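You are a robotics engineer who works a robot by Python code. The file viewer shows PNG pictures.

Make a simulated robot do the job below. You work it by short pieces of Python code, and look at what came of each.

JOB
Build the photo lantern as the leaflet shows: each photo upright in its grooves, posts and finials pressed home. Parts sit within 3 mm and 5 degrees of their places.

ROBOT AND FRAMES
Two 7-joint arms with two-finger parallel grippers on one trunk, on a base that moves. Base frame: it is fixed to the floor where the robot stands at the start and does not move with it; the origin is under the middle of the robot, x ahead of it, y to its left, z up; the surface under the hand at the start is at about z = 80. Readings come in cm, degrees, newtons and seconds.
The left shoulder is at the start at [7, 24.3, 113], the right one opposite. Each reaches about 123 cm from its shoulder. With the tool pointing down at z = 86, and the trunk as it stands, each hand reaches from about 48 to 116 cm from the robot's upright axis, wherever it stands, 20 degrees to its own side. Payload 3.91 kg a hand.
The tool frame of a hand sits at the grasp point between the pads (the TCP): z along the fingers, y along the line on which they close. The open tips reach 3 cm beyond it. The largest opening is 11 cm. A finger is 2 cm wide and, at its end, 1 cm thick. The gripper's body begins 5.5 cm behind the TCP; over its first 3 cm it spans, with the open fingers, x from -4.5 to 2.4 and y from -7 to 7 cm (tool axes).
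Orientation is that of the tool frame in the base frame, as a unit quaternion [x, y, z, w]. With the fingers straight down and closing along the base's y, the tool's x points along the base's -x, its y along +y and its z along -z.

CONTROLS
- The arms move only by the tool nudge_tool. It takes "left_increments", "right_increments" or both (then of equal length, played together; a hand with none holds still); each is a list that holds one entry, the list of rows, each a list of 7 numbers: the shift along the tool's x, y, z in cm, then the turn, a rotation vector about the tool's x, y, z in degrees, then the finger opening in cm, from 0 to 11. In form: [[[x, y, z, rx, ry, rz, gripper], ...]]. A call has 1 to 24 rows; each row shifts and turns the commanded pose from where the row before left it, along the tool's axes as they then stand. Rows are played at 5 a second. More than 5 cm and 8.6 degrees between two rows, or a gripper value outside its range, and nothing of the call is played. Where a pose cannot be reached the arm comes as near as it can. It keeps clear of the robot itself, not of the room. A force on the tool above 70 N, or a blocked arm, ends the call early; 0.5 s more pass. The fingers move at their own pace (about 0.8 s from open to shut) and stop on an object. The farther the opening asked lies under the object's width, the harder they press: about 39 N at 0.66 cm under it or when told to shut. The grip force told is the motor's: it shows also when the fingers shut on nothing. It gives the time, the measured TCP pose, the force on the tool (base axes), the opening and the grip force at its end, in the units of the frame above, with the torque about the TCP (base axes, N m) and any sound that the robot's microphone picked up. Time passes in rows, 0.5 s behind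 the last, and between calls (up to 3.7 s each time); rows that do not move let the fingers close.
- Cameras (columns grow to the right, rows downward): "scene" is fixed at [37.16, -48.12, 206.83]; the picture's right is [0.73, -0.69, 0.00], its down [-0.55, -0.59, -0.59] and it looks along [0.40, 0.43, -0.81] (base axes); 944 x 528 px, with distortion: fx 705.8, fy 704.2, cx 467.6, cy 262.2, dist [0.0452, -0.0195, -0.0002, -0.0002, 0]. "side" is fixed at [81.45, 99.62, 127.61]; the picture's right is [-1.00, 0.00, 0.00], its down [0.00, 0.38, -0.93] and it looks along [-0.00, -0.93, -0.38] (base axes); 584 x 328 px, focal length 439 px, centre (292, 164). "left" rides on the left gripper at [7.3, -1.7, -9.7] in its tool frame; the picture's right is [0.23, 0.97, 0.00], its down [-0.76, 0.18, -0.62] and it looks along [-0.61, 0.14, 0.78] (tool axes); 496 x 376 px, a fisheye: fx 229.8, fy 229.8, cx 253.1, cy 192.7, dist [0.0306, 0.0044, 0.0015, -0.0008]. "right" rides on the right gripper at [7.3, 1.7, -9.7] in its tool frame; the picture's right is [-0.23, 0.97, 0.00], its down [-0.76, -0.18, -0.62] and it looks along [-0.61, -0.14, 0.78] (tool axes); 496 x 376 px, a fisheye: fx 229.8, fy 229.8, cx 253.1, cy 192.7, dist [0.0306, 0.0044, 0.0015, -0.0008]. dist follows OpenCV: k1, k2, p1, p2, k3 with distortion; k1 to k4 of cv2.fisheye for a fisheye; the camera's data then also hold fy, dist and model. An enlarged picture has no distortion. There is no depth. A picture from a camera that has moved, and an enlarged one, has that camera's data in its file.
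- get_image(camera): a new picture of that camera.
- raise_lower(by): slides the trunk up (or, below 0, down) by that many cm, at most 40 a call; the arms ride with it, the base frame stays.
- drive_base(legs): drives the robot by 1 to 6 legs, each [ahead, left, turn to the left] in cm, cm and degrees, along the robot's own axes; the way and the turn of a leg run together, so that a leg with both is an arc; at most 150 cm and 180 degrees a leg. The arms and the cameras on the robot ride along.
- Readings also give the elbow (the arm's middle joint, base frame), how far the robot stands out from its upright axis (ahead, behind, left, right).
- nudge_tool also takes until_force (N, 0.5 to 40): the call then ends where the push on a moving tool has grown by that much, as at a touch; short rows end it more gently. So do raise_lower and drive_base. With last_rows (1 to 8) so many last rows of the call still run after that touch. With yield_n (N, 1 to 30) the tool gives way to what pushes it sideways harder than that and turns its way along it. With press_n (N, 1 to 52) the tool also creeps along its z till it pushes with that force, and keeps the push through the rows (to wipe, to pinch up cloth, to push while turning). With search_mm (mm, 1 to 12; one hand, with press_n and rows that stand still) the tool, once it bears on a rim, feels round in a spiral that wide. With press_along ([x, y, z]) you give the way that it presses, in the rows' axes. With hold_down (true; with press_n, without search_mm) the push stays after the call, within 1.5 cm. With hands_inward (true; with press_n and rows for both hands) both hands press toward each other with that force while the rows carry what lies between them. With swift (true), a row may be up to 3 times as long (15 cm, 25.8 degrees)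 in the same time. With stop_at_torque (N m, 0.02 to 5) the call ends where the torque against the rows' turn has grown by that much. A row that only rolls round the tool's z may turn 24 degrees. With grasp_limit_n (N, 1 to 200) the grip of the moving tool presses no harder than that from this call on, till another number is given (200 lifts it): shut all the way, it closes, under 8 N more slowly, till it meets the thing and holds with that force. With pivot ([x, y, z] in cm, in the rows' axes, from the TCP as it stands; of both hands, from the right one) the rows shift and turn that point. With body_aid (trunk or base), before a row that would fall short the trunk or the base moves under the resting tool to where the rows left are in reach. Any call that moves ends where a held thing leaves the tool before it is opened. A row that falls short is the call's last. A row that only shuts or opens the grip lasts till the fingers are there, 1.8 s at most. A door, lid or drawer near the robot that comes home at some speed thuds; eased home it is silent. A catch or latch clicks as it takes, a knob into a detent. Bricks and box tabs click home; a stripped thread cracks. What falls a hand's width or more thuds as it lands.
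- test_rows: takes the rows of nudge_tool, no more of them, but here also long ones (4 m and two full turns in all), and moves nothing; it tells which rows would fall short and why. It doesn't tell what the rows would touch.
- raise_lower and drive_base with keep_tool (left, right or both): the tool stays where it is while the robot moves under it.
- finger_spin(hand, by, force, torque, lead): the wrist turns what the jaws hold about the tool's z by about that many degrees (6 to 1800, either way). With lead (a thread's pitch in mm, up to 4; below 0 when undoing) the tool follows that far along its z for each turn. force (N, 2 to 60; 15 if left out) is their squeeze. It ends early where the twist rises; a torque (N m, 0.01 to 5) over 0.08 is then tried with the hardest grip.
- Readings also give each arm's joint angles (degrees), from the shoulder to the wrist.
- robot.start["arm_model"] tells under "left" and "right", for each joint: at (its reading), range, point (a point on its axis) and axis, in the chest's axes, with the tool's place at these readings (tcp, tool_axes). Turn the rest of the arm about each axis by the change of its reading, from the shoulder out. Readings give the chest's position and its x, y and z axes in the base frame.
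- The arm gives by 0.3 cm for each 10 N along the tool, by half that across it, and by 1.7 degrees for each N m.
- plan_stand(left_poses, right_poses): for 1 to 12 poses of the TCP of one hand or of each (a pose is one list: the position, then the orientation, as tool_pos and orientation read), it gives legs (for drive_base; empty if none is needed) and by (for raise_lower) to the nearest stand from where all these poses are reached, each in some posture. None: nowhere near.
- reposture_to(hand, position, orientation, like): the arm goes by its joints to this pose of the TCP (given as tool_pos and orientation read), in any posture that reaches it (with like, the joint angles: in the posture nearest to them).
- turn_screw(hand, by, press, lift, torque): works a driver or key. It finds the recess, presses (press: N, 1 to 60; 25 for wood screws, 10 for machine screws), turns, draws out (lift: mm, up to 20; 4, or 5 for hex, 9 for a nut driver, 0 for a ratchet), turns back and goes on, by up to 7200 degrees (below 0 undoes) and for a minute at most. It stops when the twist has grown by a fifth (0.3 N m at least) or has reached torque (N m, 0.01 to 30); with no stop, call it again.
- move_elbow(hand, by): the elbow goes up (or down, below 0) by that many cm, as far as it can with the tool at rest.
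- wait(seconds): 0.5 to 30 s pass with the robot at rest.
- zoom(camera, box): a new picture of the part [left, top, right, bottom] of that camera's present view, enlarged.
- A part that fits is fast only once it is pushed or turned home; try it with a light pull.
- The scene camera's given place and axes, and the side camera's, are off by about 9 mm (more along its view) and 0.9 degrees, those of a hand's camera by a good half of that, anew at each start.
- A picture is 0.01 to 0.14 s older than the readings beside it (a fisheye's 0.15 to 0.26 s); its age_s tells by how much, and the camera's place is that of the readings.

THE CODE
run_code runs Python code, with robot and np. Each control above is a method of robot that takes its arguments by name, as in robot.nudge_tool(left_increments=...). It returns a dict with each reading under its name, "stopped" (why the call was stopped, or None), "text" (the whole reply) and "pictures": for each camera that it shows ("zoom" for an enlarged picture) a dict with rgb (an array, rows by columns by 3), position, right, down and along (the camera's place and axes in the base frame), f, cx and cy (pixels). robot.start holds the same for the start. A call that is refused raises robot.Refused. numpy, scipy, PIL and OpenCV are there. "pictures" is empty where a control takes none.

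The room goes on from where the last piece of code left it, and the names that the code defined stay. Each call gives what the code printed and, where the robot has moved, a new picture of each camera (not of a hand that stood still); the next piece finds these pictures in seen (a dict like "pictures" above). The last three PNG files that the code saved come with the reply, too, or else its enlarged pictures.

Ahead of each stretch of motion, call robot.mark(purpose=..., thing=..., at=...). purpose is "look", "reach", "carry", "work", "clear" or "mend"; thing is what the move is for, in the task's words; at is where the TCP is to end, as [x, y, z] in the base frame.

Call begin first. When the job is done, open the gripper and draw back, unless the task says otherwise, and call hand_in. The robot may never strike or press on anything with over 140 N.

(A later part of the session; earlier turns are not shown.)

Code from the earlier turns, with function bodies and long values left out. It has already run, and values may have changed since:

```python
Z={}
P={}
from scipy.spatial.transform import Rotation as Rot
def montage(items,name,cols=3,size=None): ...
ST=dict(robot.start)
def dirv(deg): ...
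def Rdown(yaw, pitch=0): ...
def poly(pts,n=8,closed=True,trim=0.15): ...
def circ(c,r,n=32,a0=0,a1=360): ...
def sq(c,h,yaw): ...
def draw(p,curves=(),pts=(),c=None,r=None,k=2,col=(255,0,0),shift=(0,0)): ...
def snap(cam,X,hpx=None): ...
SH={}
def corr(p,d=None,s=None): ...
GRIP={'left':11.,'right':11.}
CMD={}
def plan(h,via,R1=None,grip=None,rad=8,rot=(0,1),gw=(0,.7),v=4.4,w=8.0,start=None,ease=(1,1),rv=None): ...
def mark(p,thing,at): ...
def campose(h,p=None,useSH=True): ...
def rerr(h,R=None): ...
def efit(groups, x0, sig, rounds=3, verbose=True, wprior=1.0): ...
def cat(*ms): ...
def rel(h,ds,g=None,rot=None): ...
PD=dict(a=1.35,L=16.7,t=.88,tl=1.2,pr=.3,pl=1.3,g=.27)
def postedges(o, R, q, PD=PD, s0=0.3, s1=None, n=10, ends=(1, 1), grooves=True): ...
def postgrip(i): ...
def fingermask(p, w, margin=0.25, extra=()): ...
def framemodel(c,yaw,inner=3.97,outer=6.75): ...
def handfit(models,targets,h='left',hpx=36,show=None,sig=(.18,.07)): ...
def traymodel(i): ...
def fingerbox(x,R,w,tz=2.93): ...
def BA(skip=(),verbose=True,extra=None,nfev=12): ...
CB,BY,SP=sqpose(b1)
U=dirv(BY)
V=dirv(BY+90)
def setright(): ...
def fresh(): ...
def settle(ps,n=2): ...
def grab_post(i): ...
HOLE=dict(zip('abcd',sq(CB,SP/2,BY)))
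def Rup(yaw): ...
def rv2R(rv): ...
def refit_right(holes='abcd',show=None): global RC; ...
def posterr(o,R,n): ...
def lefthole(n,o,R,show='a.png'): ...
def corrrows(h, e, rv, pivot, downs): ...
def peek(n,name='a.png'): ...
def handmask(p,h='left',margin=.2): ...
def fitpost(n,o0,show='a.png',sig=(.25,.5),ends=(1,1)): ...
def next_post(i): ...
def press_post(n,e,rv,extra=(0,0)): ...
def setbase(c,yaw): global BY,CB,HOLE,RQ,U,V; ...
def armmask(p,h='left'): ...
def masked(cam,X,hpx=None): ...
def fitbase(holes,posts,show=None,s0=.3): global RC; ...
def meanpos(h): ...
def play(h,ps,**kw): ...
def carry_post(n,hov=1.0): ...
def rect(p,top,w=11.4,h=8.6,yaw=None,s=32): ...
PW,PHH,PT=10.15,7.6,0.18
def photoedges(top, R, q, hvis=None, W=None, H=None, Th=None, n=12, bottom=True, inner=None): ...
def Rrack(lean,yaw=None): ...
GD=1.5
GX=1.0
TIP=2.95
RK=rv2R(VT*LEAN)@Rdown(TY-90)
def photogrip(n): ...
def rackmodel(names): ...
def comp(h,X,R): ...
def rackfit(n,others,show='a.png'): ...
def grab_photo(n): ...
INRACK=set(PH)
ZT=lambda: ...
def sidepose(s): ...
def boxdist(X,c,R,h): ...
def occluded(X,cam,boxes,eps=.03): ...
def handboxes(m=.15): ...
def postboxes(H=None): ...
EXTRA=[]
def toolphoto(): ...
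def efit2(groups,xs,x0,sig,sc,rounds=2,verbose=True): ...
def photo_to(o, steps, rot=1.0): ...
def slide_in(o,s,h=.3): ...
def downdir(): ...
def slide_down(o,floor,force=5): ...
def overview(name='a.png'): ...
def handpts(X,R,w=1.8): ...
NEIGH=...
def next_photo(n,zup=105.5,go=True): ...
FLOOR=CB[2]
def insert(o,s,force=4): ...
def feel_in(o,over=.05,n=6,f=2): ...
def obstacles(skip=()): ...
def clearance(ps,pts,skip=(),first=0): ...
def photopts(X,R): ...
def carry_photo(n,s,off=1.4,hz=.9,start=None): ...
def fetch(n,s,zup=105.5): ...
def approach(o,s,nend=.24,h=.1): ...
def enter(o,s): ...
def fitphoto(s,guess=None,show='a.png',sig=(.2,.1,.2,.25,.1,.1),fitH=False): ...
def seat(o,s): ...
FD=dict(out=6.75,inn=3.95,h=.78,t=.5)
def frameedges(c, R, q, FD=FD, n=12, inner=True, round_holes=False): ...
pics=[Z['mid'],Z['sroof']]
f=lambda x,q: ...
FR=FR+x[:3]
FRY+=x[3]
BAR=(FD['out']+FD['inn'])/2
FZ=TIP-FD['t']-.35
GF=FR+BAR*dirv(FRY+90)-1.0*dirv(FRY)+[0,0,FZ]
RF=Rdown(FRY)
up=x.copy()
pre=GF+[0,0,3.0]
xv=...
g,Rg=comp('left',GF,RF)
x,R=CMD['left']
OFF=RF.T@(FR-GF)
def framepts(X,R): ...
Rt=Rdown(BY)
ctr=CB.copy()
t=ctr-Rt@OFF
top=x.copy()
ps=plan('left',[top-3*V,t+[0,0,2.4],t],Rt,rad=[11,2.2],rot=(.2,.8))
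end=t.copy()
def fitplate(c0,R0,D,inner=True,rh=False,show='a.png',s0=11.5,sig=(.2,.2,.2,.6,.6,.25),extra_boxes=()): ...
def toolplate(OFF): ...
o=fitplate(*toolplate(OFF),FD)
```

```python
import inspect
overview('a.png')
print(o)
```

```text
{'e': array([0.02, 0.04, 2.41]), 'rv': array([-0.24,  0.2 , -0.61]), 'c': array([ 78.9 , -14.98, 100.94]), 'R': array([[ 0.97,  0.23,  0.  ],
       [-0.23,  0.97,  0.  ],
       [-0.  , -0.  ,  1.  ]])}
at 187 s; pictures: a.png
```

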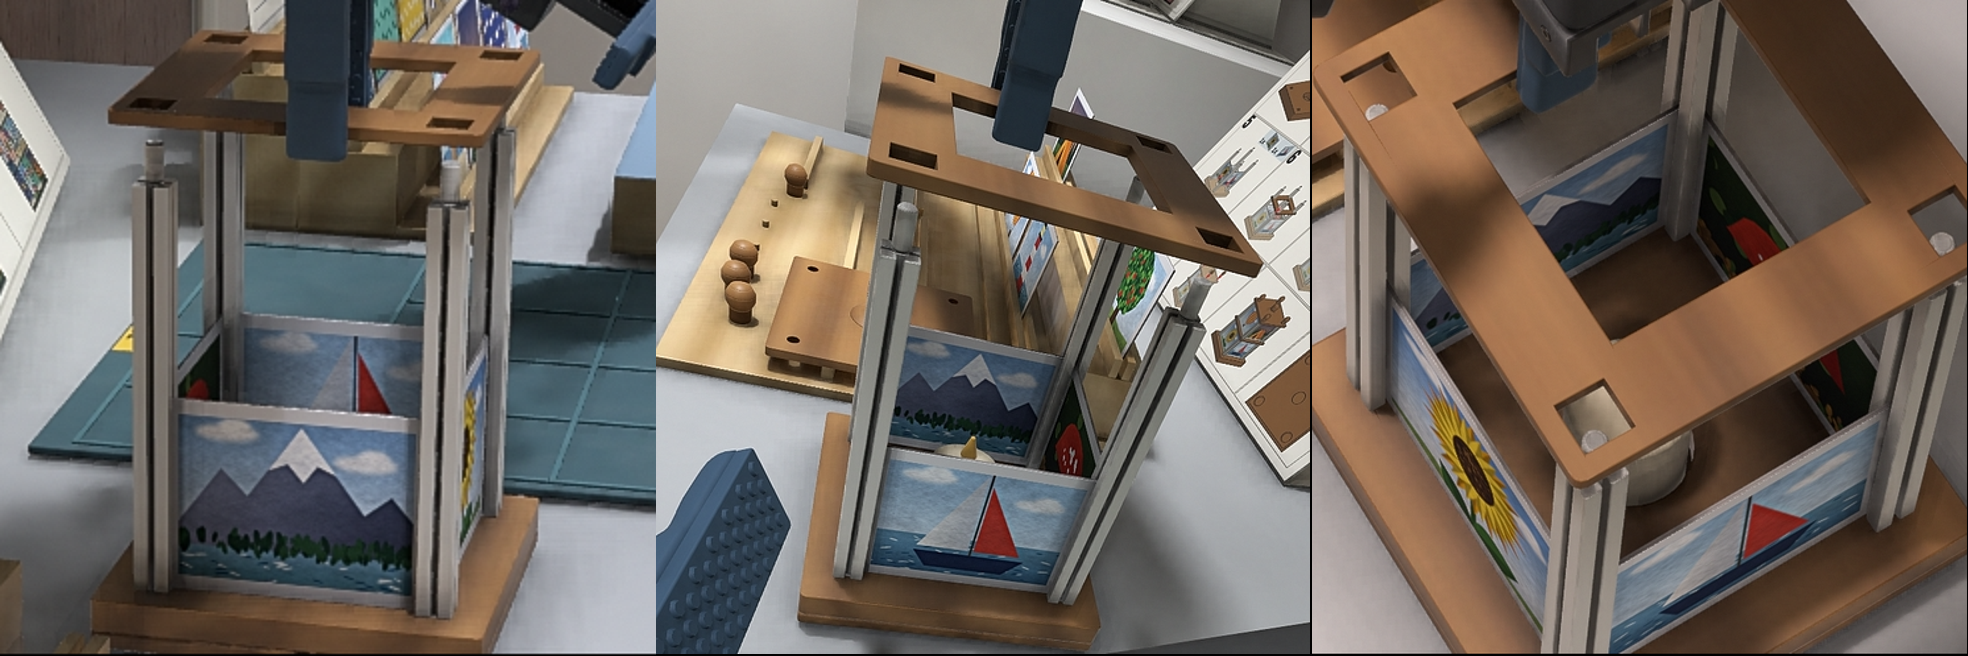

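```python
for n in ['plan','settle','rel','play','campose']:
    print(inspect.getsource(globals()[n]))
x,R=CMD['left'];pv=o['c'].copy()
ps=corrrows('left',o['e'],o['rv'],pv,[.7,1.4,1.9,2.12,2.12,2.12])
print([ (np.round(p[0],2),p[2]) for p in ps])
mark('carry','middle frame',ps[-1][0])
play('left',ps)
o=fitplate(*toolplate(OFF),FD)
```

```text
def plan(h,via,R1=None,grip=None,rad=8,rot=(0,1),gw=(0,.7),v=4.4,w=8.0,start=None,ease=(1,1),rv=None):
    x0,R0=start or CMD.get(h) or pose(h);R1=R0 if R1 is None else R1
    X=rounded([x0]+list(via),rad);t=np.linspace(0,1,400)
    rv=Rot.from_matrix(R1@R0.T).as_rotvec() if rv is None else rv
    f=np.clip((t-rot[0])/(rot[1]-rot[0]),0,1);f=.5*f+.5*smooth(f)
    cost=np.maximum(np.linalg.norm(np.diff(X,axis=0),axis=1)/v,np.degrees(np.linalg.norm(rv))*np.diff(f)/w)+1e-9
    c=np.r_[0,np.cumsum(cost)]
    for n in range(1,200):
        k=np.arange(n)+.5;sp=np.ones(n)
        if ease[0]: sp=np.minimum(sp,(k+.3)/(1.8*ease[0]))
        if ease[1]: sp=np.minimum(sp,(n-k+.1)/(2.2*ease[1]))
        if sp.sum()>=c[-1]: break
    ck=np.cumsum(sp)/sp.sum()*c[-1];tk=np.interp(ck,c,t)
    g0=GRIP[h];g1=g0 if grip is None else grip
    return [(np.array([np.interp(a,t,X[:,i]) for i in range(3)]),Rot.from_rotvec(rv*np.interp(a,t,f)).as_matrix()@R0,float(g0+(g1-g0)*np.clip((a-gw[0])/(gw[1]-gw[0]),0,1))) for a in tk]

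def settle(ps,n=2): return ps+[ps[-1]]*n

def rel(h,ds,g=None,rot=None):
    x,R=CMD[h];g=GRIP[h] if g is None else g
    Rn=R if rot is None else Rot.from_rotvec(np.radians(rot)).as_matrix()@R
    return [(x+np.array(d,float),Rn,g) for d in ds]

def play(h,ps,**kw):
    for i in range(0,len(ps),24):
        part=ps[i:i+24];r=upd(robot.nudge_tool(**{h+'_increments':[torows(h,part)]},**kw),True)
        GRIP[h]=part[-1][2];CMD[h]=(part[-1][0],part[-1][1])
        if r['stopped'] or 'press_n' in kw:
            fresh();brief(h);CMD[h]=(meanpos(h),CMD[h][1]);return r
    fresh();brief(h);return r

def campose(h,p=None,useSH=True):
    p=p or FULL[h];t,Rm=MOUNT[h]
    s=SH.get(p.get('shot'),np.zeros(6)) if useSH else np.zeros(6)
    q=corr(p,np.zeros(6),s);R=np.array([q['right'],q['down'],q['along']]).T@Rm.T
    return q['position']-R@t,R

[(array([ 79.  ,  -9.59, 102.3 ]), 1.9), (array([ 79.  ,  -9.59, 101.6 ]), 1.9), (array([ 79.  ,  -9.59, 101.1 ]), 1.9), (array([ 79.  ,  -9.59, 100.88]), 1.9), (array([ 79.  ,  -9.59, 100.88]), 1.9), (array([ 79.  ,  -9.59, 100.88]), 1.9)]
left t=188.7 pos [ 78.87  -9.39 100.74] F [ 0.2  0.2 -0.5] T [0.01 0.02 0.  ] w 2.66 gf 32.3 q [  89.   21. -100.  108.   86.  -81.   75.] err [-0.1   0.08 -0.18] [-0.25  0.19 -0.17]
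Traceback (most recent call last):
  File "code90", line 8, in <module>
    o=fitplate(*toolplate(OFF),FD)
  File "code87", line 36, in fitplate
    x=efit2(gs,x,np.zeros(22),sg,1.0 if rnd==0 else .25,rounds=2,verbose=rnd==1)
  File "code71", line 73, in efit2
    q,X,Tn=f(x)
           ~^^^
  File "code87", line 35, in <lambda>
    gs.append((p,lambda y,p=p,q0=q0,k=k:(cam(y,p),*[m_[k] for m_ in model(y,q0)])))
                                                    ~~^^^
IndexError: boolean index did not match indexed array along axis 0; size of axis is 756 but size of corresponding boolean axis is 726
at 189 s; pictures: scene, left, side, 814_zoom.png, 815_zoom.png, 816_zoom.png
```

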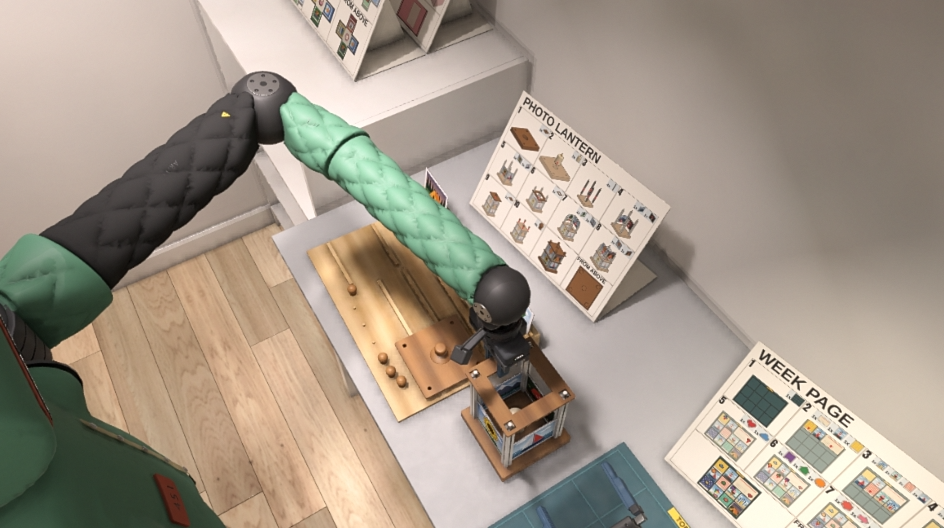

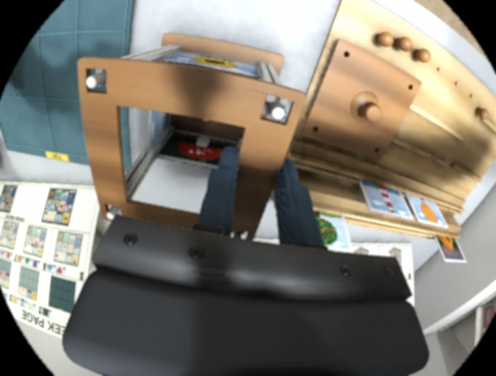

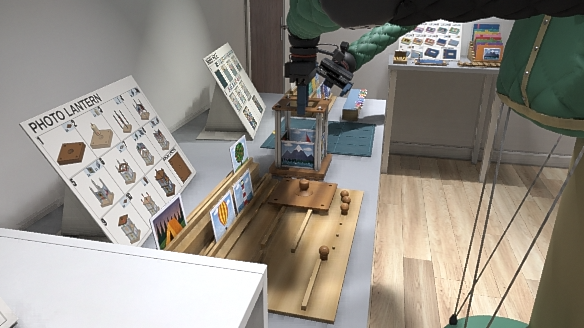

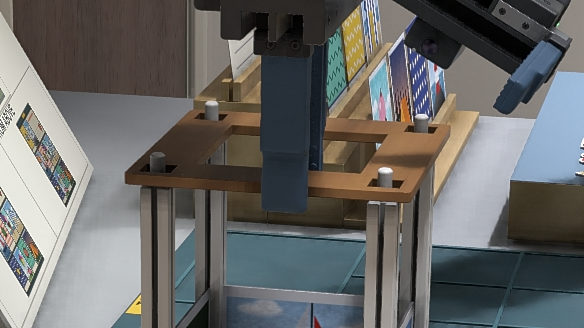

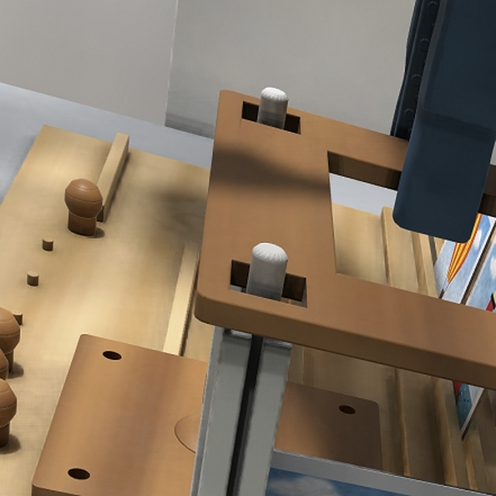

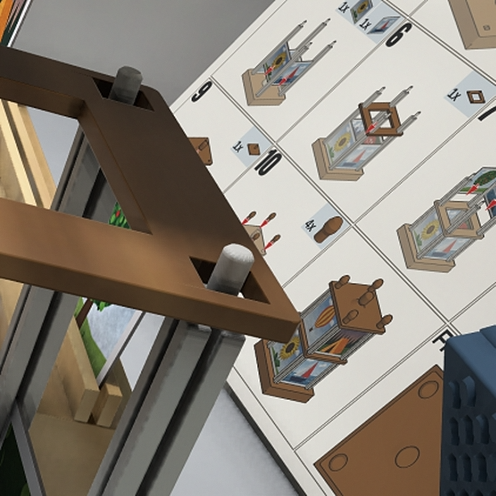

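```python
def fitplate(c0,R0,D,inner=True,rh=False,show='a.png',s0=11.5,sig=(.2,.2,.2,.6,.6,.25),extra_boxes=(),dz=0):
    key=('left',ST['clock']);SH.pop(key,None);zt=np.array([0,0,PD['L']+.03]);zv=zt+[0,0,dz]
    pics=[snap('left',HOLE[n]+zv+[0,0,1.5],32) for n in 'ad']+[armmask(snap('scene',CB+zv+[0,0,1],48)),armmask(snap('side',CB+zv,30))]+[snap('right',HOLE[n]+zv+[0,0,1],36) for n in 'ab']
    cams=['left','scene','side','right'];s0_={p['cam']:SH.get(p['shot'],np.zeros(6)) if p['cam']=='right' else np.zeros(6) for p in pics}
    plate=lambda x:(c0+x[:3],rv2R(x[3:6])@R0)
    lant=lambda x:(CB+[x[6],x[7],.03+x[9]],BY+x[8])
    def cam(x,p): i=10+3*cams.index(p['cam']);return corr(p,None,s0_[p['cam']]+np.r_[x[i:i+3],0,0,0])
    def local(x,q0):
        c,y=lant(x);cp,Rp=plate(x);X1,T1=frameedges(cp,Rp,q0,D,n=30,inner=inner,round_holes=rh)
        X2,T2=cat(*[postedges(o,Rup(y),q0,s0=s0,n=10,ends=(0,1)) for o in sq(c,SP/2,y)])
        return (X1-cp)@Rp,T1@Rp,(X2-c)@Rup(y),T2@Rup(y)
    def model(x,Lc):
        c,y=lant(x);cp,Rp=plate(x);Rl=Rup(y)
        return np.vstack([cp+Lc[0]@Rp.T,c+Lc[2]@Rl.T]),np.vstack([Lc[1]@Rp.T,Lc[3]@Rl.T])
    sg=np.r_[sig,.05,.05,.15,.03,[.15]*3,[.04]*9];x=np.zeros(22)
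    for rnd in range(2):
        c,Rp=plate(x);m=c-Rp[:,2]*D['t']/2;o_,i_,h_=D['out'],(D['inn'] if inner else 0),D['h'];e=SP/2-h_;th=D['t']/2
        slabs=[(m+Rp@[s*(e+i_)/2,0,0],Rp,((e-i_)/2+.02,o_,th)) for s in(-1,1)]+[(m+Rp@[0,s*(e+i_)/2,0],Rp,(o_,(e-i_)/2+.02,th)) for s in(-1,1)]
        e2=SP/2+h_;slabs+=[(m+Rp@[s*(e2+o_)/2,0,0],Rp,((o_-e2)/2,o_,th)) for s in(-1,1)]+[(m+Rp@[0,s*(e2+o_)/2,0],Rp,(o_,(o_-e2)/2,th)) for s in(-1,1)]
        slabs+=[(m+Rp@[s*SP/2,0,0],Rp,(h_+.05,e,th)) for s in(-1,1)]+[(m+Rp@[0,s*SP/2,0],Rp,(e,h_+.05,th)) for s in(-1,1)]
        boxes=handboxes()+postboxes()+slabs+list(extra_boxes);gs=[]
        for p in pics:
            q0=cam(x,p);Lc=local(x,q0);X,Tn=model(x,Lc);k=~occluded(X,q0['position'],boxes)
            gs.append((p,lambda y,p=p,Lc=Lc,k=k:(cam(y,p),*[m_[k] for m_ in model(y,Lc)])))
        x=efit2(gs,x,np.zeros(22),sg,1.0 if rnd==0 else .25,rounds=2,verbose=rnd==1)
    SH[key]=np.r_[x[10:13],0,0,0];c,Rp=plate(x);cl,y=lant(x);e=c-Rp[:,2]*D['t']-cl-[0,0,PD['L']];rv=np.degrees(Rot.from_matrix(Rp@Rup(y).T).as_rotvec())
    print('PLATE u %.3f v %.3f bottom above post tops %.3f | tilt u %.2f v %.2f yaw %.2f'%(e@U,e@V,e[2],rv@U,rv@V,rv[2]))
    if show:
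        ims=[]
        for (p,f),cc,r,k in zip(gs,(None,None,CB+zv,CB+zv,None,None),(0,0,300,200,0,0),(1.2,1.2,1,1.5,1.2,1.2)):
            q,X,_=f(x);i=10+3*cams.index(p['cam']);pp=p if p['cam']=='left' else dict(p,position=p['position']+x[i:i+3])
            ims.append(draw(pp,pts=[X],c=cc,r=r,k=k))
        montage(ims,show,3)
    return dict(e=e,rv=rv,c=c,R=Rp)
o=fitplate(*toolplate(OFF),FD)
```

```text
fit [0.17, 0.17, 0.26, 0.24, -0.01, -0.09, 0.02, 0.02, -0.05, -0.01, 0.12, 0.19, 0.11, 0.03, 0.02, 0.04, -0.0, -0.0, 0.01, -0.06, -0.05, -0.05] inl [('left', 60, 0.85), ('left', 40, 0.8), ('scene', 381, 0.97), ('side', 584, 0.9), ('right', 261, 0.87), ('right', 266, 0.94)]
PLATE u 0.028 v 0.062 bottom above post tops 0.303 | tilt u 0.23 v 0.03 yaw 0.40
at 189 s; pictures: a.png
```

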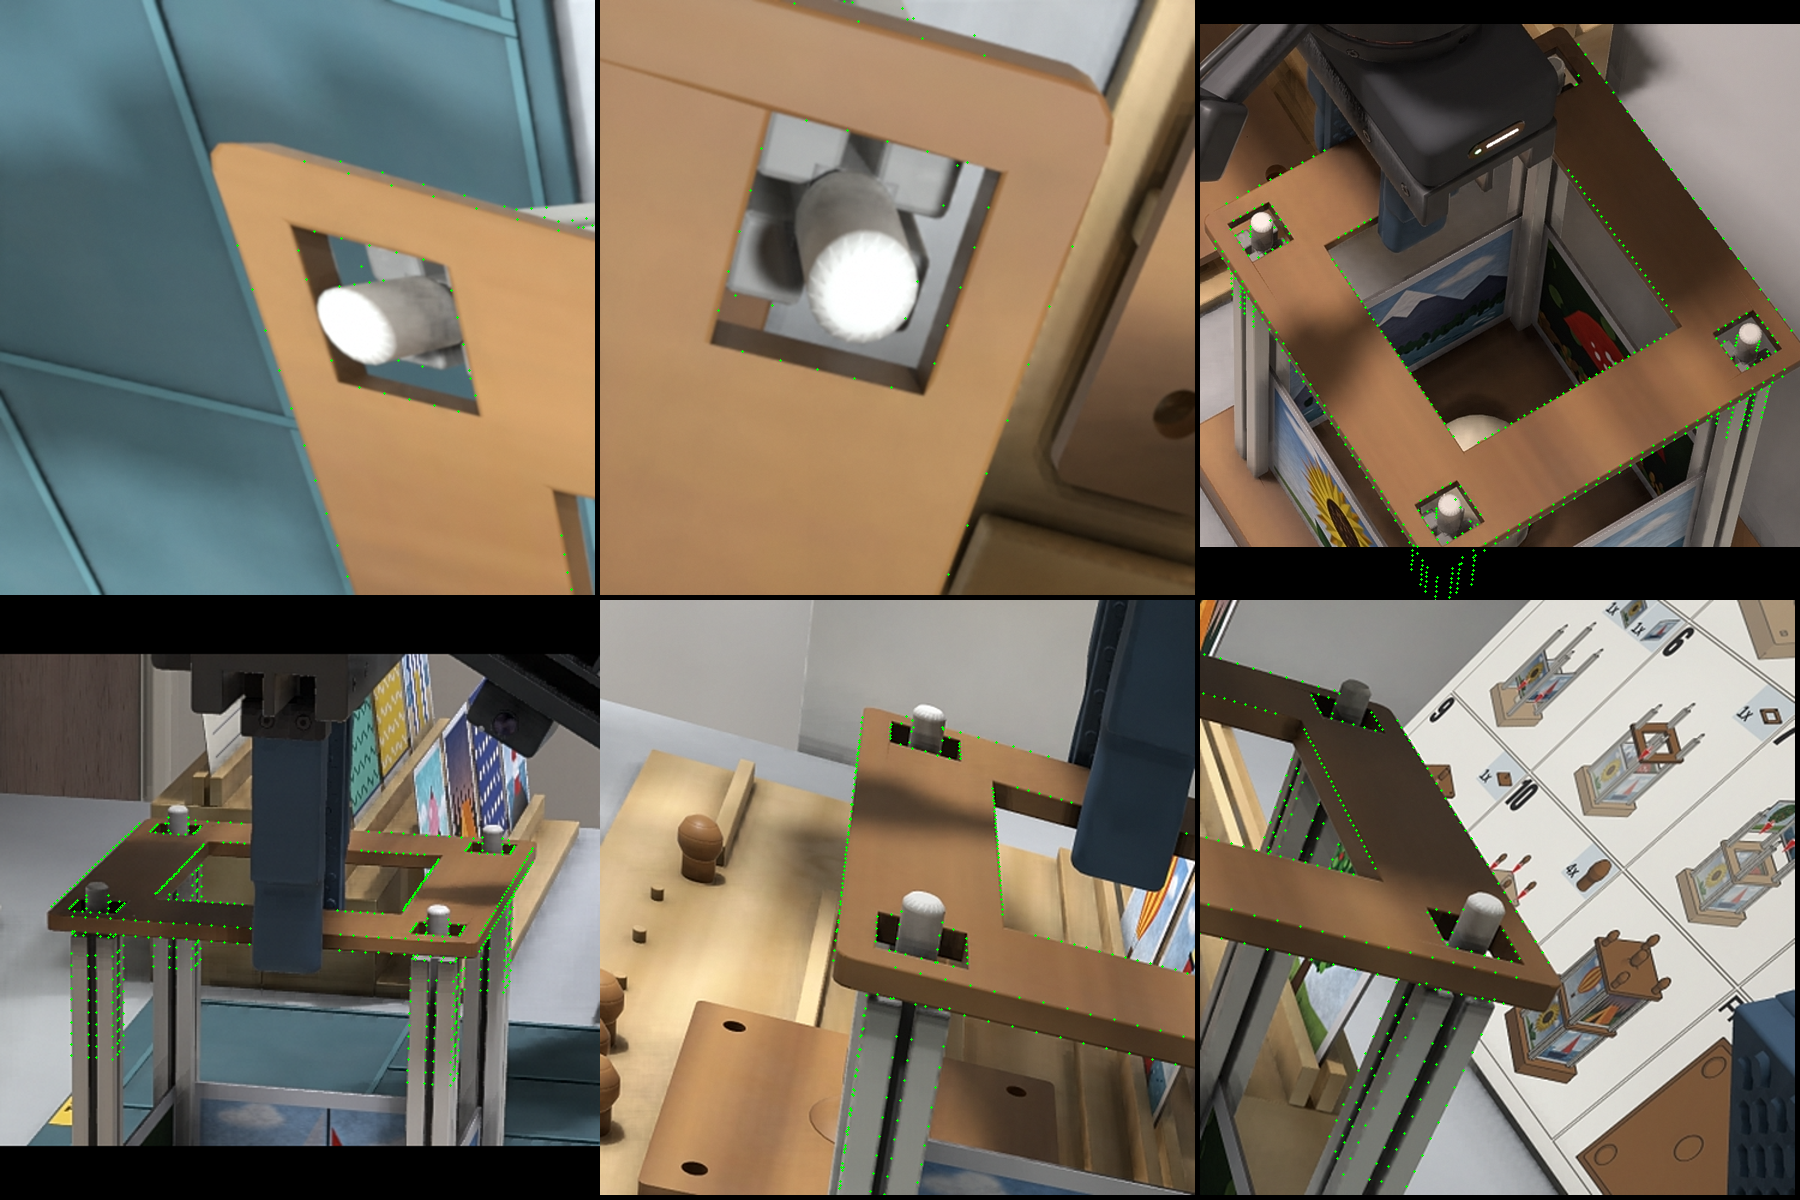

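```python
rv=o['rv']*np.array([0,0,.6])
ps=corrrows('left',o['e']*.9,rv,o['c'],[.08,.17,.17,.17])
play('left',ps)
o=fitplate(*toolplate(OFF),FD,show=None)
```

```text
left t=189.6 pos [ 79.06  -9.51 100.73] F [ 0.  -0.1 -0.1] T [ 0.02  0.01 -0.02] w 2.66 gf 31.9 q [  89.   21. -100.  108.   86.  -81.   75.] err [0.09 0.12 0.  ] [-0.16  0.11  0.07]
fit [0.02, -0.01, 0.14, 0.13, 0.1, -0.08, 0.03, 0.03, 0.01, 0.01, -0.04, 0.0, 0.0, 0.01, 0.01, 0.02, -0.0, 0.01, -0.02, -0.02, -0.04, -0.02] inl [('left', 62, 0.9), ('left', 52, 0.75), ('scene', 379, 0.98), ('side', 584, 0.88), ('right', 258, 0.86), ('right', 267, 0.95)]
PLATE u 0.036 v -0.020 bottom above post tops 0.192 | tilt u 0.21 v 0.05 yaw 0.35
at 190 s; pictures: scene, side, 832_zoom.png, 833_zoom.png, 834_zoom.png
```

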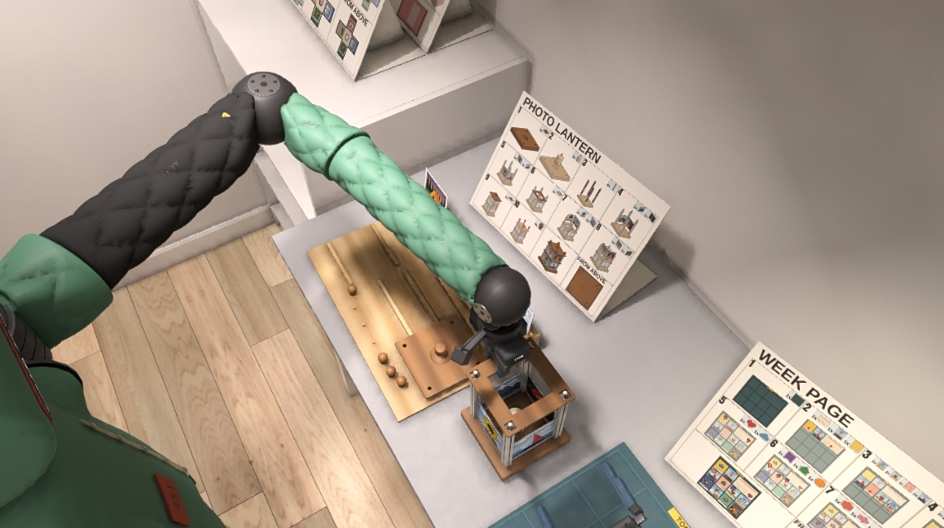

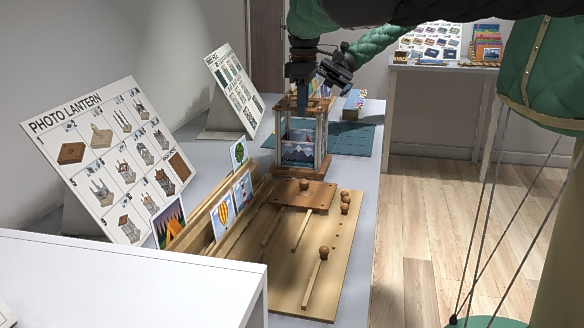

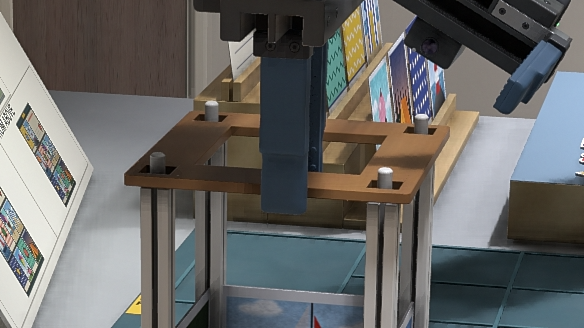

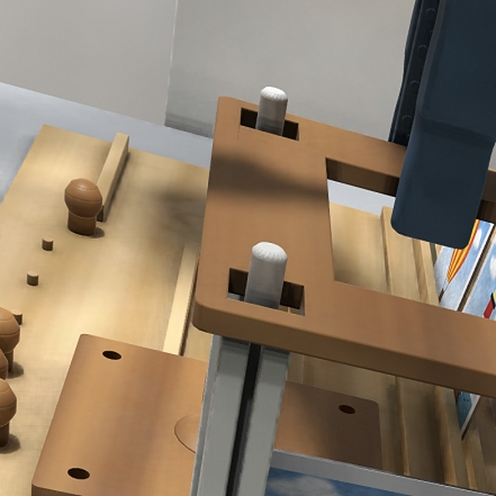

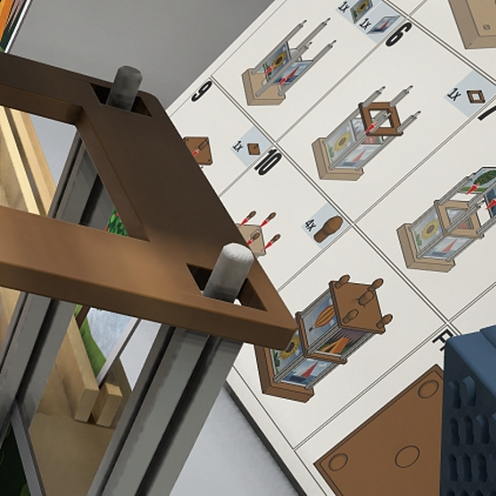

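```python
D=o['c'][2]-FD['t']-(CB[2]+PHH);d=downdir();x,R=CMD['left'];print(D,d)
xv,Rv=campose('left')
try: clearance([(xv,Rv,0),(xv-[0,0,D/2],Rv,0),(xv-[0,0,D],Rv,0)],lambda X,R:handpts(X,R,4.2))
except AssertionError as e: print(e)
x2,R2,_=corrrows('left',o['e']*.8,o['rv']*np.array([0,0,.4]),o['c'],[0])[0]
mark('work','middle frame',x2+D*d)
st=[.12,.28,.5,.8]
z0=meanpos('left')[2]
r=play('left',[(x2+s*d,R2,GRIP['left']) for s in st],until_force=3)
print(r['stopped'],z0-meanpos('left')[2])
if not r['stopped']:
    st=list(np.linspace(.8,D-.5,7)[1:])+[D-.25,D-.05,D+.15,D+.35]
    r=play('left',[(x2+s*d,R2,GRIP['left']) for s in st],until_force=4)
    print(r['stopped'],z0-meanpos('left')[2],'of',D)
overview('a.png')
```

```text
8.407151950799104 [ 0.  0. -1.]
pind 3.0 postd 1.3
left t=190.8 pos [78.93 -9.57 99.73] F [ 0.6 -0.6 -0.2] T [ 0.01  0.02 -0.05] w 2.66 gf 32.0 q [  89.   21. -100.  108.   85.  -80.   75.] err [-0.01  0.09 -0.21] [-0.35  0.02 -0.11]
None 1.008921984674771
left t=195.0 pos [78.9  -9.55 92.16] F [ 0.7  0.3 -0.4] T [0.01 0.   0.01] w 2.66 gf 32.4 q [  84.   20. -104.  105.   80.  -76.   75.] err [0.01 0.02 0.29] [-0.33  0.02 -0.16]
  >> ["stopped in row 10 (left hand): the force on the tool changed by as much as was asked; the commanded pose now lies on the row's line, as far along as the tool got"]
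stopped in row 10 (left hand): the force on the tool changed by as much as was asked; the commanded pose now lies on the row's line, as far along as the tool got 8.473752105926138 of 8.407151950799104
at 195 s; pictures: scene, left, side, a.png
```

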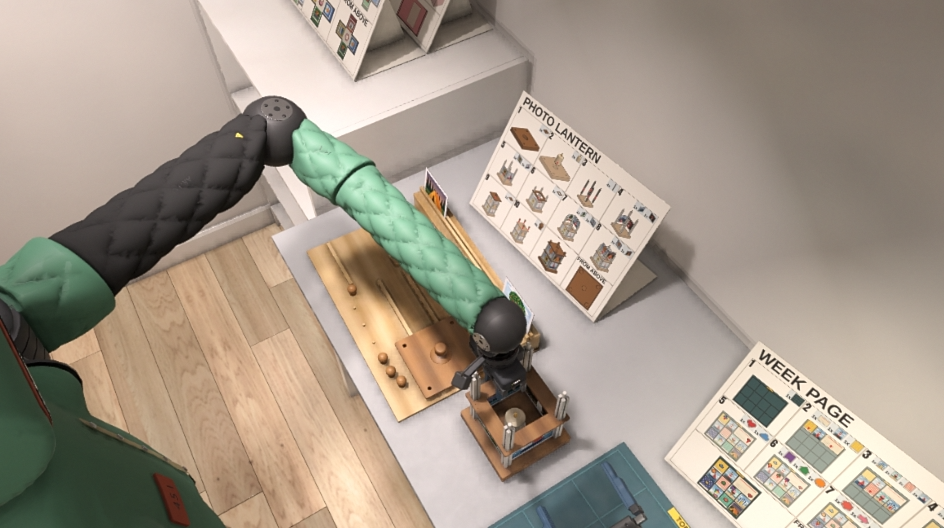

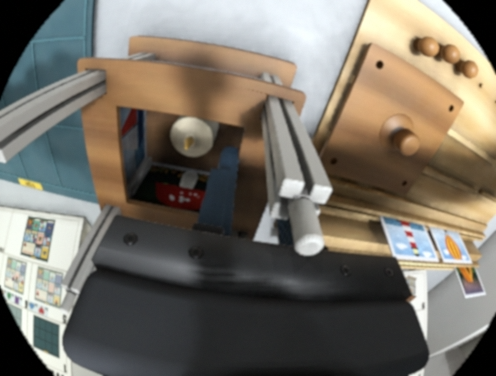

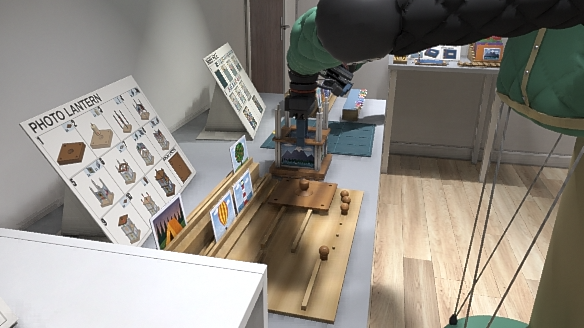

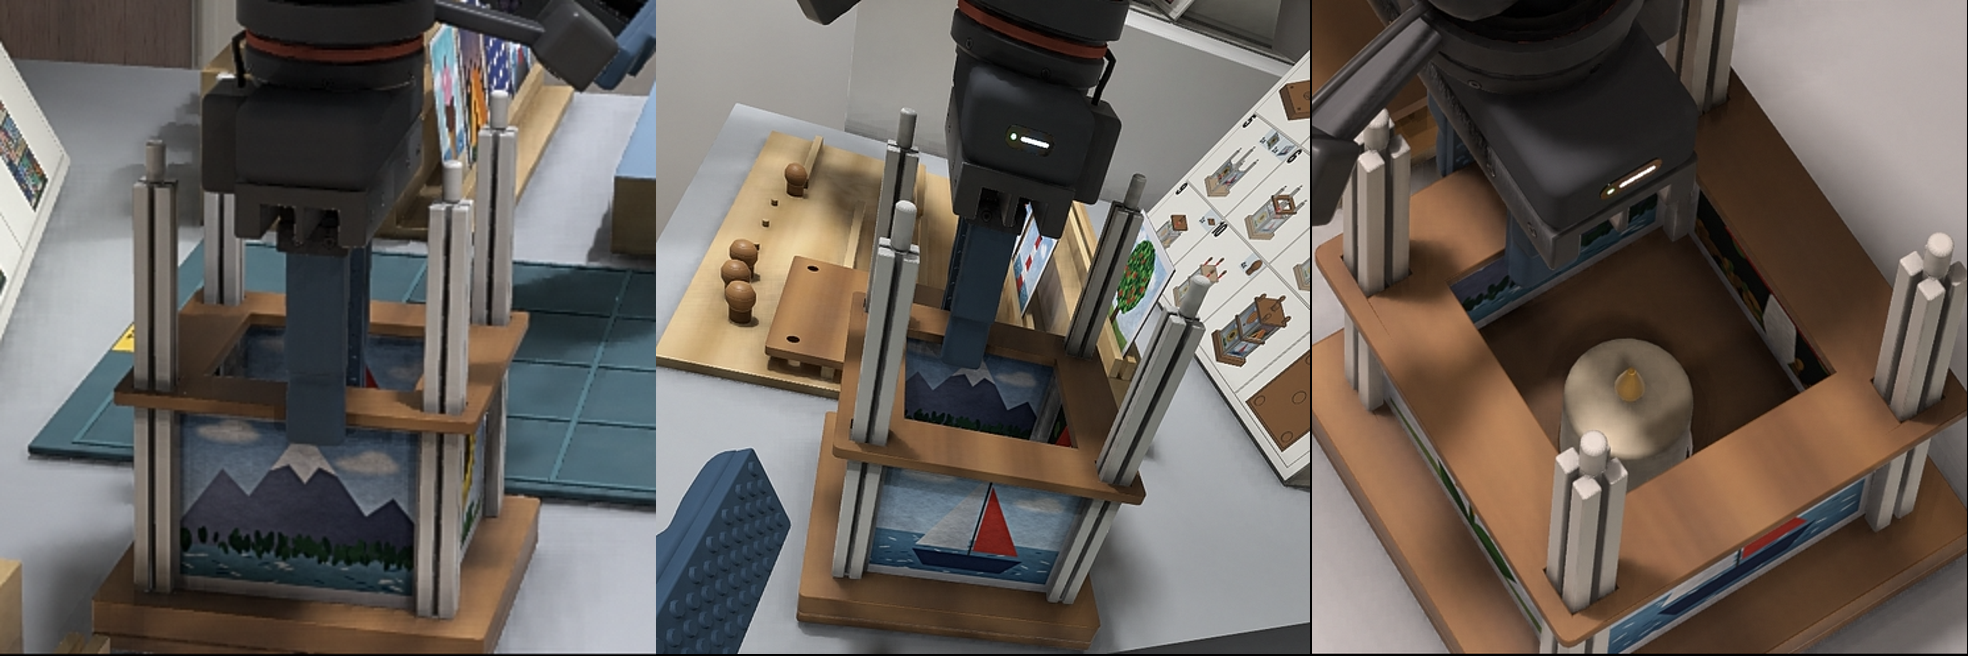

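```python
of=fitplate(*toolplate(OFF),FD,show=None,dz=-7.5,s0=9)
print(of['c'],CB[2]+PHH+FD['t'],ZT())
print(EXTRA,FLOOR,NEIGH,INRACK)
```

```text
fit [-0.01, 0.12, 0.12, 0.06, 0.17, 0.01, -0.0, 0.05, 0.1, -0.01, -0.08, 0.13, -0.01, 0.02, 0.01, 0.03, 0.01, -0.01, 0.0, -0.02, -0.04, -0.02] inl [('left', 76, 0.64), ('left', 49, 0.63), ('scene', 523, 0.91), ('side', 530, 0.87), ('right', 202, 0.77), ('right', 203, 0.95)]
PLATE u 0.006 v -0.003 bottom above post tops -8.168 | tilt u -0.02 v -0.02 yaw -0.02
[ 78.86 -14.98  90.35] 90.31556652059797 98.0245382056954
[] 82.2149567382009 {'mount': ['tent'], 'mush': ['ball', 'tent'], 'sun': ['light', 'ball'], 'boat': ['tree', 'light'], 'tree': ['light'], 'light': ['ball'], 'ball': ['tent'], 'tent': []} {'light', 'ball', 'tree', 'tent'}
at 195 s; pictures: 853_zoom.png, 854_zoom.png, 855_zoom.png
```

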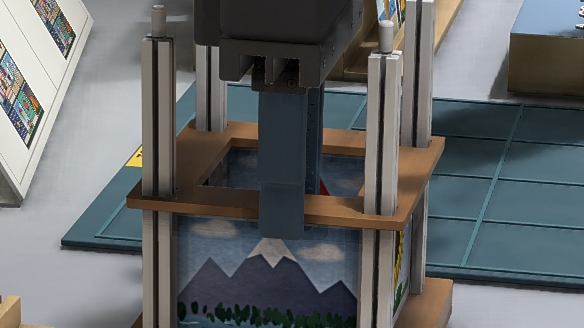

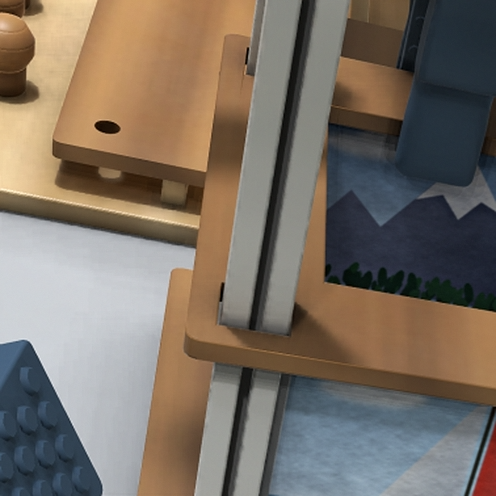

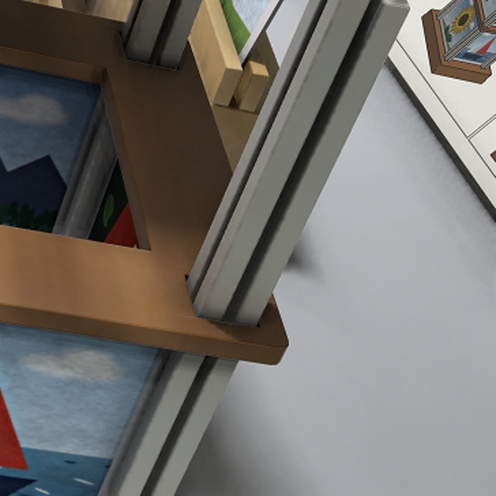

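```python
FLOOR=90.34
def next_photo(n,zup=105.5,go=True,g_open=1.8,thing='photo'):
    x,R=CMD['left'];g=photogrip(n);pre=g-3.2*RK[:,2];up=x.copy();up[2]=max(zup,x[2]+5.5)
    over=pre-RK[:,2]*max(3,(up[2]-1-pre[2]))
    L1=up[2]-x[2];Lt=L1+np.linalg.norm(over-up)+np.linalg.norm(pre-over)
    g0=GRIP['left'];GRIP['left']=g_open
    ps=plan('left',[up,over,pre],RK,1.8,rad=[min(4.5,L1*.45),7],rot=((L1-2)/Lt,.9),gw=(L1/Lt*.7,.8),w=7.5);GRIP['left']=g0
    clearance([(x,R,0)]+ps,lambda X,R:handpts(X,R,g_open))
    if not go:
        for p in ps: print(np.round(p[0],1),round(p[2],1))
        return
    mark('clear',thing,up)
    play('left',rel('left',[[0,0,0]],g_open))
    mark('reach','photo',g)
    play('left',settle(ps))
    rackfit(n,[o for o in NEIGH[n] if o in INRACK])
def fetch(n,s,zup=105.5,**kw):
    carry_photo(n,s,start=(photogrip(n),RK))
    next_photo(n,zup,**kw)
    fitbase('','abcd',s0=9.5)
    grab_photo(n)
    CMD['left']=(photogrip(n),CMD['left'][1])
    ps,t=carry_photo(n,s)
    m,nr,Rt=sidepose(s);end=m+GX*Rt[:,0];end[2]=FLOOR+PHH+TIP-GD
    mark('carry','photo',end)
    play('left',settle(ps));INRACK.discard(n)
    return fitphoto(s)
next_photo('tree',go=False,g_open=4.0)
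ps,t=carry_photo('tree','L',start=(photogrip('tree'),RK))
print(photogrip('tree'),t)
```

```text
postd 1.3 pind 1.8 postd 3.6 pind 4.1 pinc 4.6 pinc 4.0 pinc 3.6 pinc 3.6 pinc 3.7 pinc 4.3 pinc 5.3 pinc 6.4 pinc 7.7 tree 7.4 tree 6.1 tree 4.1 tree 3.4
[79.  -9.6 94.2] 4.0
[79.  -9.6 98.5] 4.0
[ 79.2  -9.5 102.7] 3.8
[ 80.4  -8.8 104.7] 3.5
[ 82.   -7.9 105.2] 3.3
[ 83.5  -7.  105.2] 3.1
[ 84.8  -6.3 105.1] 2.9
[ 86.1  -5.5 105.1] 2.8
[ 87.4  -4.8 105. ] 2.6
[ 88.6  -4.1 104.9] 2.5
[ 89.9  -3.4 104.8] 2.3
[ 91.2  -2.6 104.7] 2.1
[ 92.6  -1.8 104.4] 2.0
[ 94.1  -0.8 103.6] 1.8
[ 95.4   0.1 101.8] 1.8
[95.8  0.6 98.9] 1.8
[95.7  0.7 97.7] 1.8
light 4.4 light 4.4 light 5.7 postc 7.5 postc 7.4 postc 7.3 pinc 7.2 pinc 7.0 pinc 6.8 pinc 6.5 pinc 6.0 pinc 5.6 pinc 5.1 pinc 4.7 pinc 4.0 pinc 1.5 pinc 1.1
[95.22  0.83 94.53] [ 79.4   -8.15 107.97]
at 195 s; pictures: none, as the robot has not moved
```

```python
o=fetch('tree','L',g_open=4.0,thing='middle frame')
```

```text
light 4.4 light 4.4 light 5.7 postc 7.5 postc 7.4 postc 7.3 pinc 7.2 pinc 7.0 pinc 6.8 pinc 6.5 pinc 6.0 pinc 5.6 pinc 5.1 pinc 4.7 pinc 4.0 pinc 1.5 pinc 1.1
postd 1.3 pind 1.8 postd 3.6 pind 4.1 pinc 4.6 pinc 4.0 pinc 3.6 pinc 3.6 pinc 3.7 pinc 4.3 pinc 5.3 pinc 6.4 pinc 7.7 tree 7.4 tree 6.1 tree 4.1 tree 3.4
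left t=195.6 pos [78.92 -9.58 92.12] F [ 0.6 -0.7  0. ] T [ 0.02  0.03 -0.03] w 3.96 gf 0.2 q [  84.   20. -104.  105.   80.  -76.   75.] err [ 0.02 -0.03 -0.04] [-0.25  0.07 -0.16]
left t=199.5 pos [95.48  0.82 97.66] F [ 0.6  0.  -0.2] T [-0.02  0.03  0.02] w 1.79 gf 0.1 q [ 86.  23. -98.  85.  93. -85. -43.] err [-0.09  0.07 -0.07] [ 0.13  0.21 -0.19]
fit [0.021, 0.089, -0.008, 0.01, 0.019, -0.018] sd [0.013, 0.018, 0.037, 0.048, 0.044, 0.044] inl [('left', 90, 0.99), ('left', 87, 0.86)]
vis err [ 0.02  0.12 -0.1 ] [ 0.14  0.23 -0.2 ]
fit [-0.023, 0.036, 0.089, 0.009, -0.018, 0.004, -0.003, -0.013, 0.004] sd [0.006, 0.007, 0.03, 0.016, 0.017, 0.018, 0.027, 0.026, 0.025] inl [('scene', 343, 0.82), ('side', 430, 0.69), ('right', 237, 0.8), ('right', 398, 0.83)]
[ 78.83 -14.99  82.21] -12.816469233750196
left t=201.8 pos [95.2   0.88 94.57] F [-0.9 -0.1 -0.2] T [0.04 0.07 0.04] w 0.04 gf 39.0 q [ 84.  23. -99.  85.  92. -84. -42.] err [-0.02  0.17 -0.1 ] [ 0.12  0.31 -0.4 ]
light 4.5 light 4.4 light 5.7 postc 7.5 postc 7.4 postc 7.4 pinc 7.3 pinc 7.1 pinc 6.8 pinc 6.5 pinc 6.1 pinc 5.6 pinc 5.1 pinc 4.7 pinc 4.0 pinc 1.5 pinc 1.1
left t=205.8 pos [ 79.19  -8.01 108.1 ] F [-0.1  0.6 -1. ] T [-0.01 -0.03 -0.03] w 0.03 gf 38.8 q [ 96.  23. -99. 110.  92. -82.  73.] err [-0.16  0.05  0.03] [-0.26 -0.05 -0.32]
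fit [-0.05, 0.05, 0.14, -0.0, -0.13, 0.1, -0.0, 0.01, -0.01, 0.02, -0.01, 0.0, 0.07, 0.06, -0.03, -0.01, -0.01, -0.01, 0.01, -0.02, 0.02, -0.02, -0.0, 0.0] inl [('left', 131, 0.78), ('scene', 351, 0.81), ('side', 418, 0.89), ('right', 157, 0.82), ('right', 147, 0.92), ('right', 242, 0.98)]
PHOTO along 0.084 normal 1.361 above 0.974 | roll -0.11 lean 0.12 yaw -0.25 | H 7.605 gap 10.861
at 206 s; pictures: scene, left, side, a.png
```

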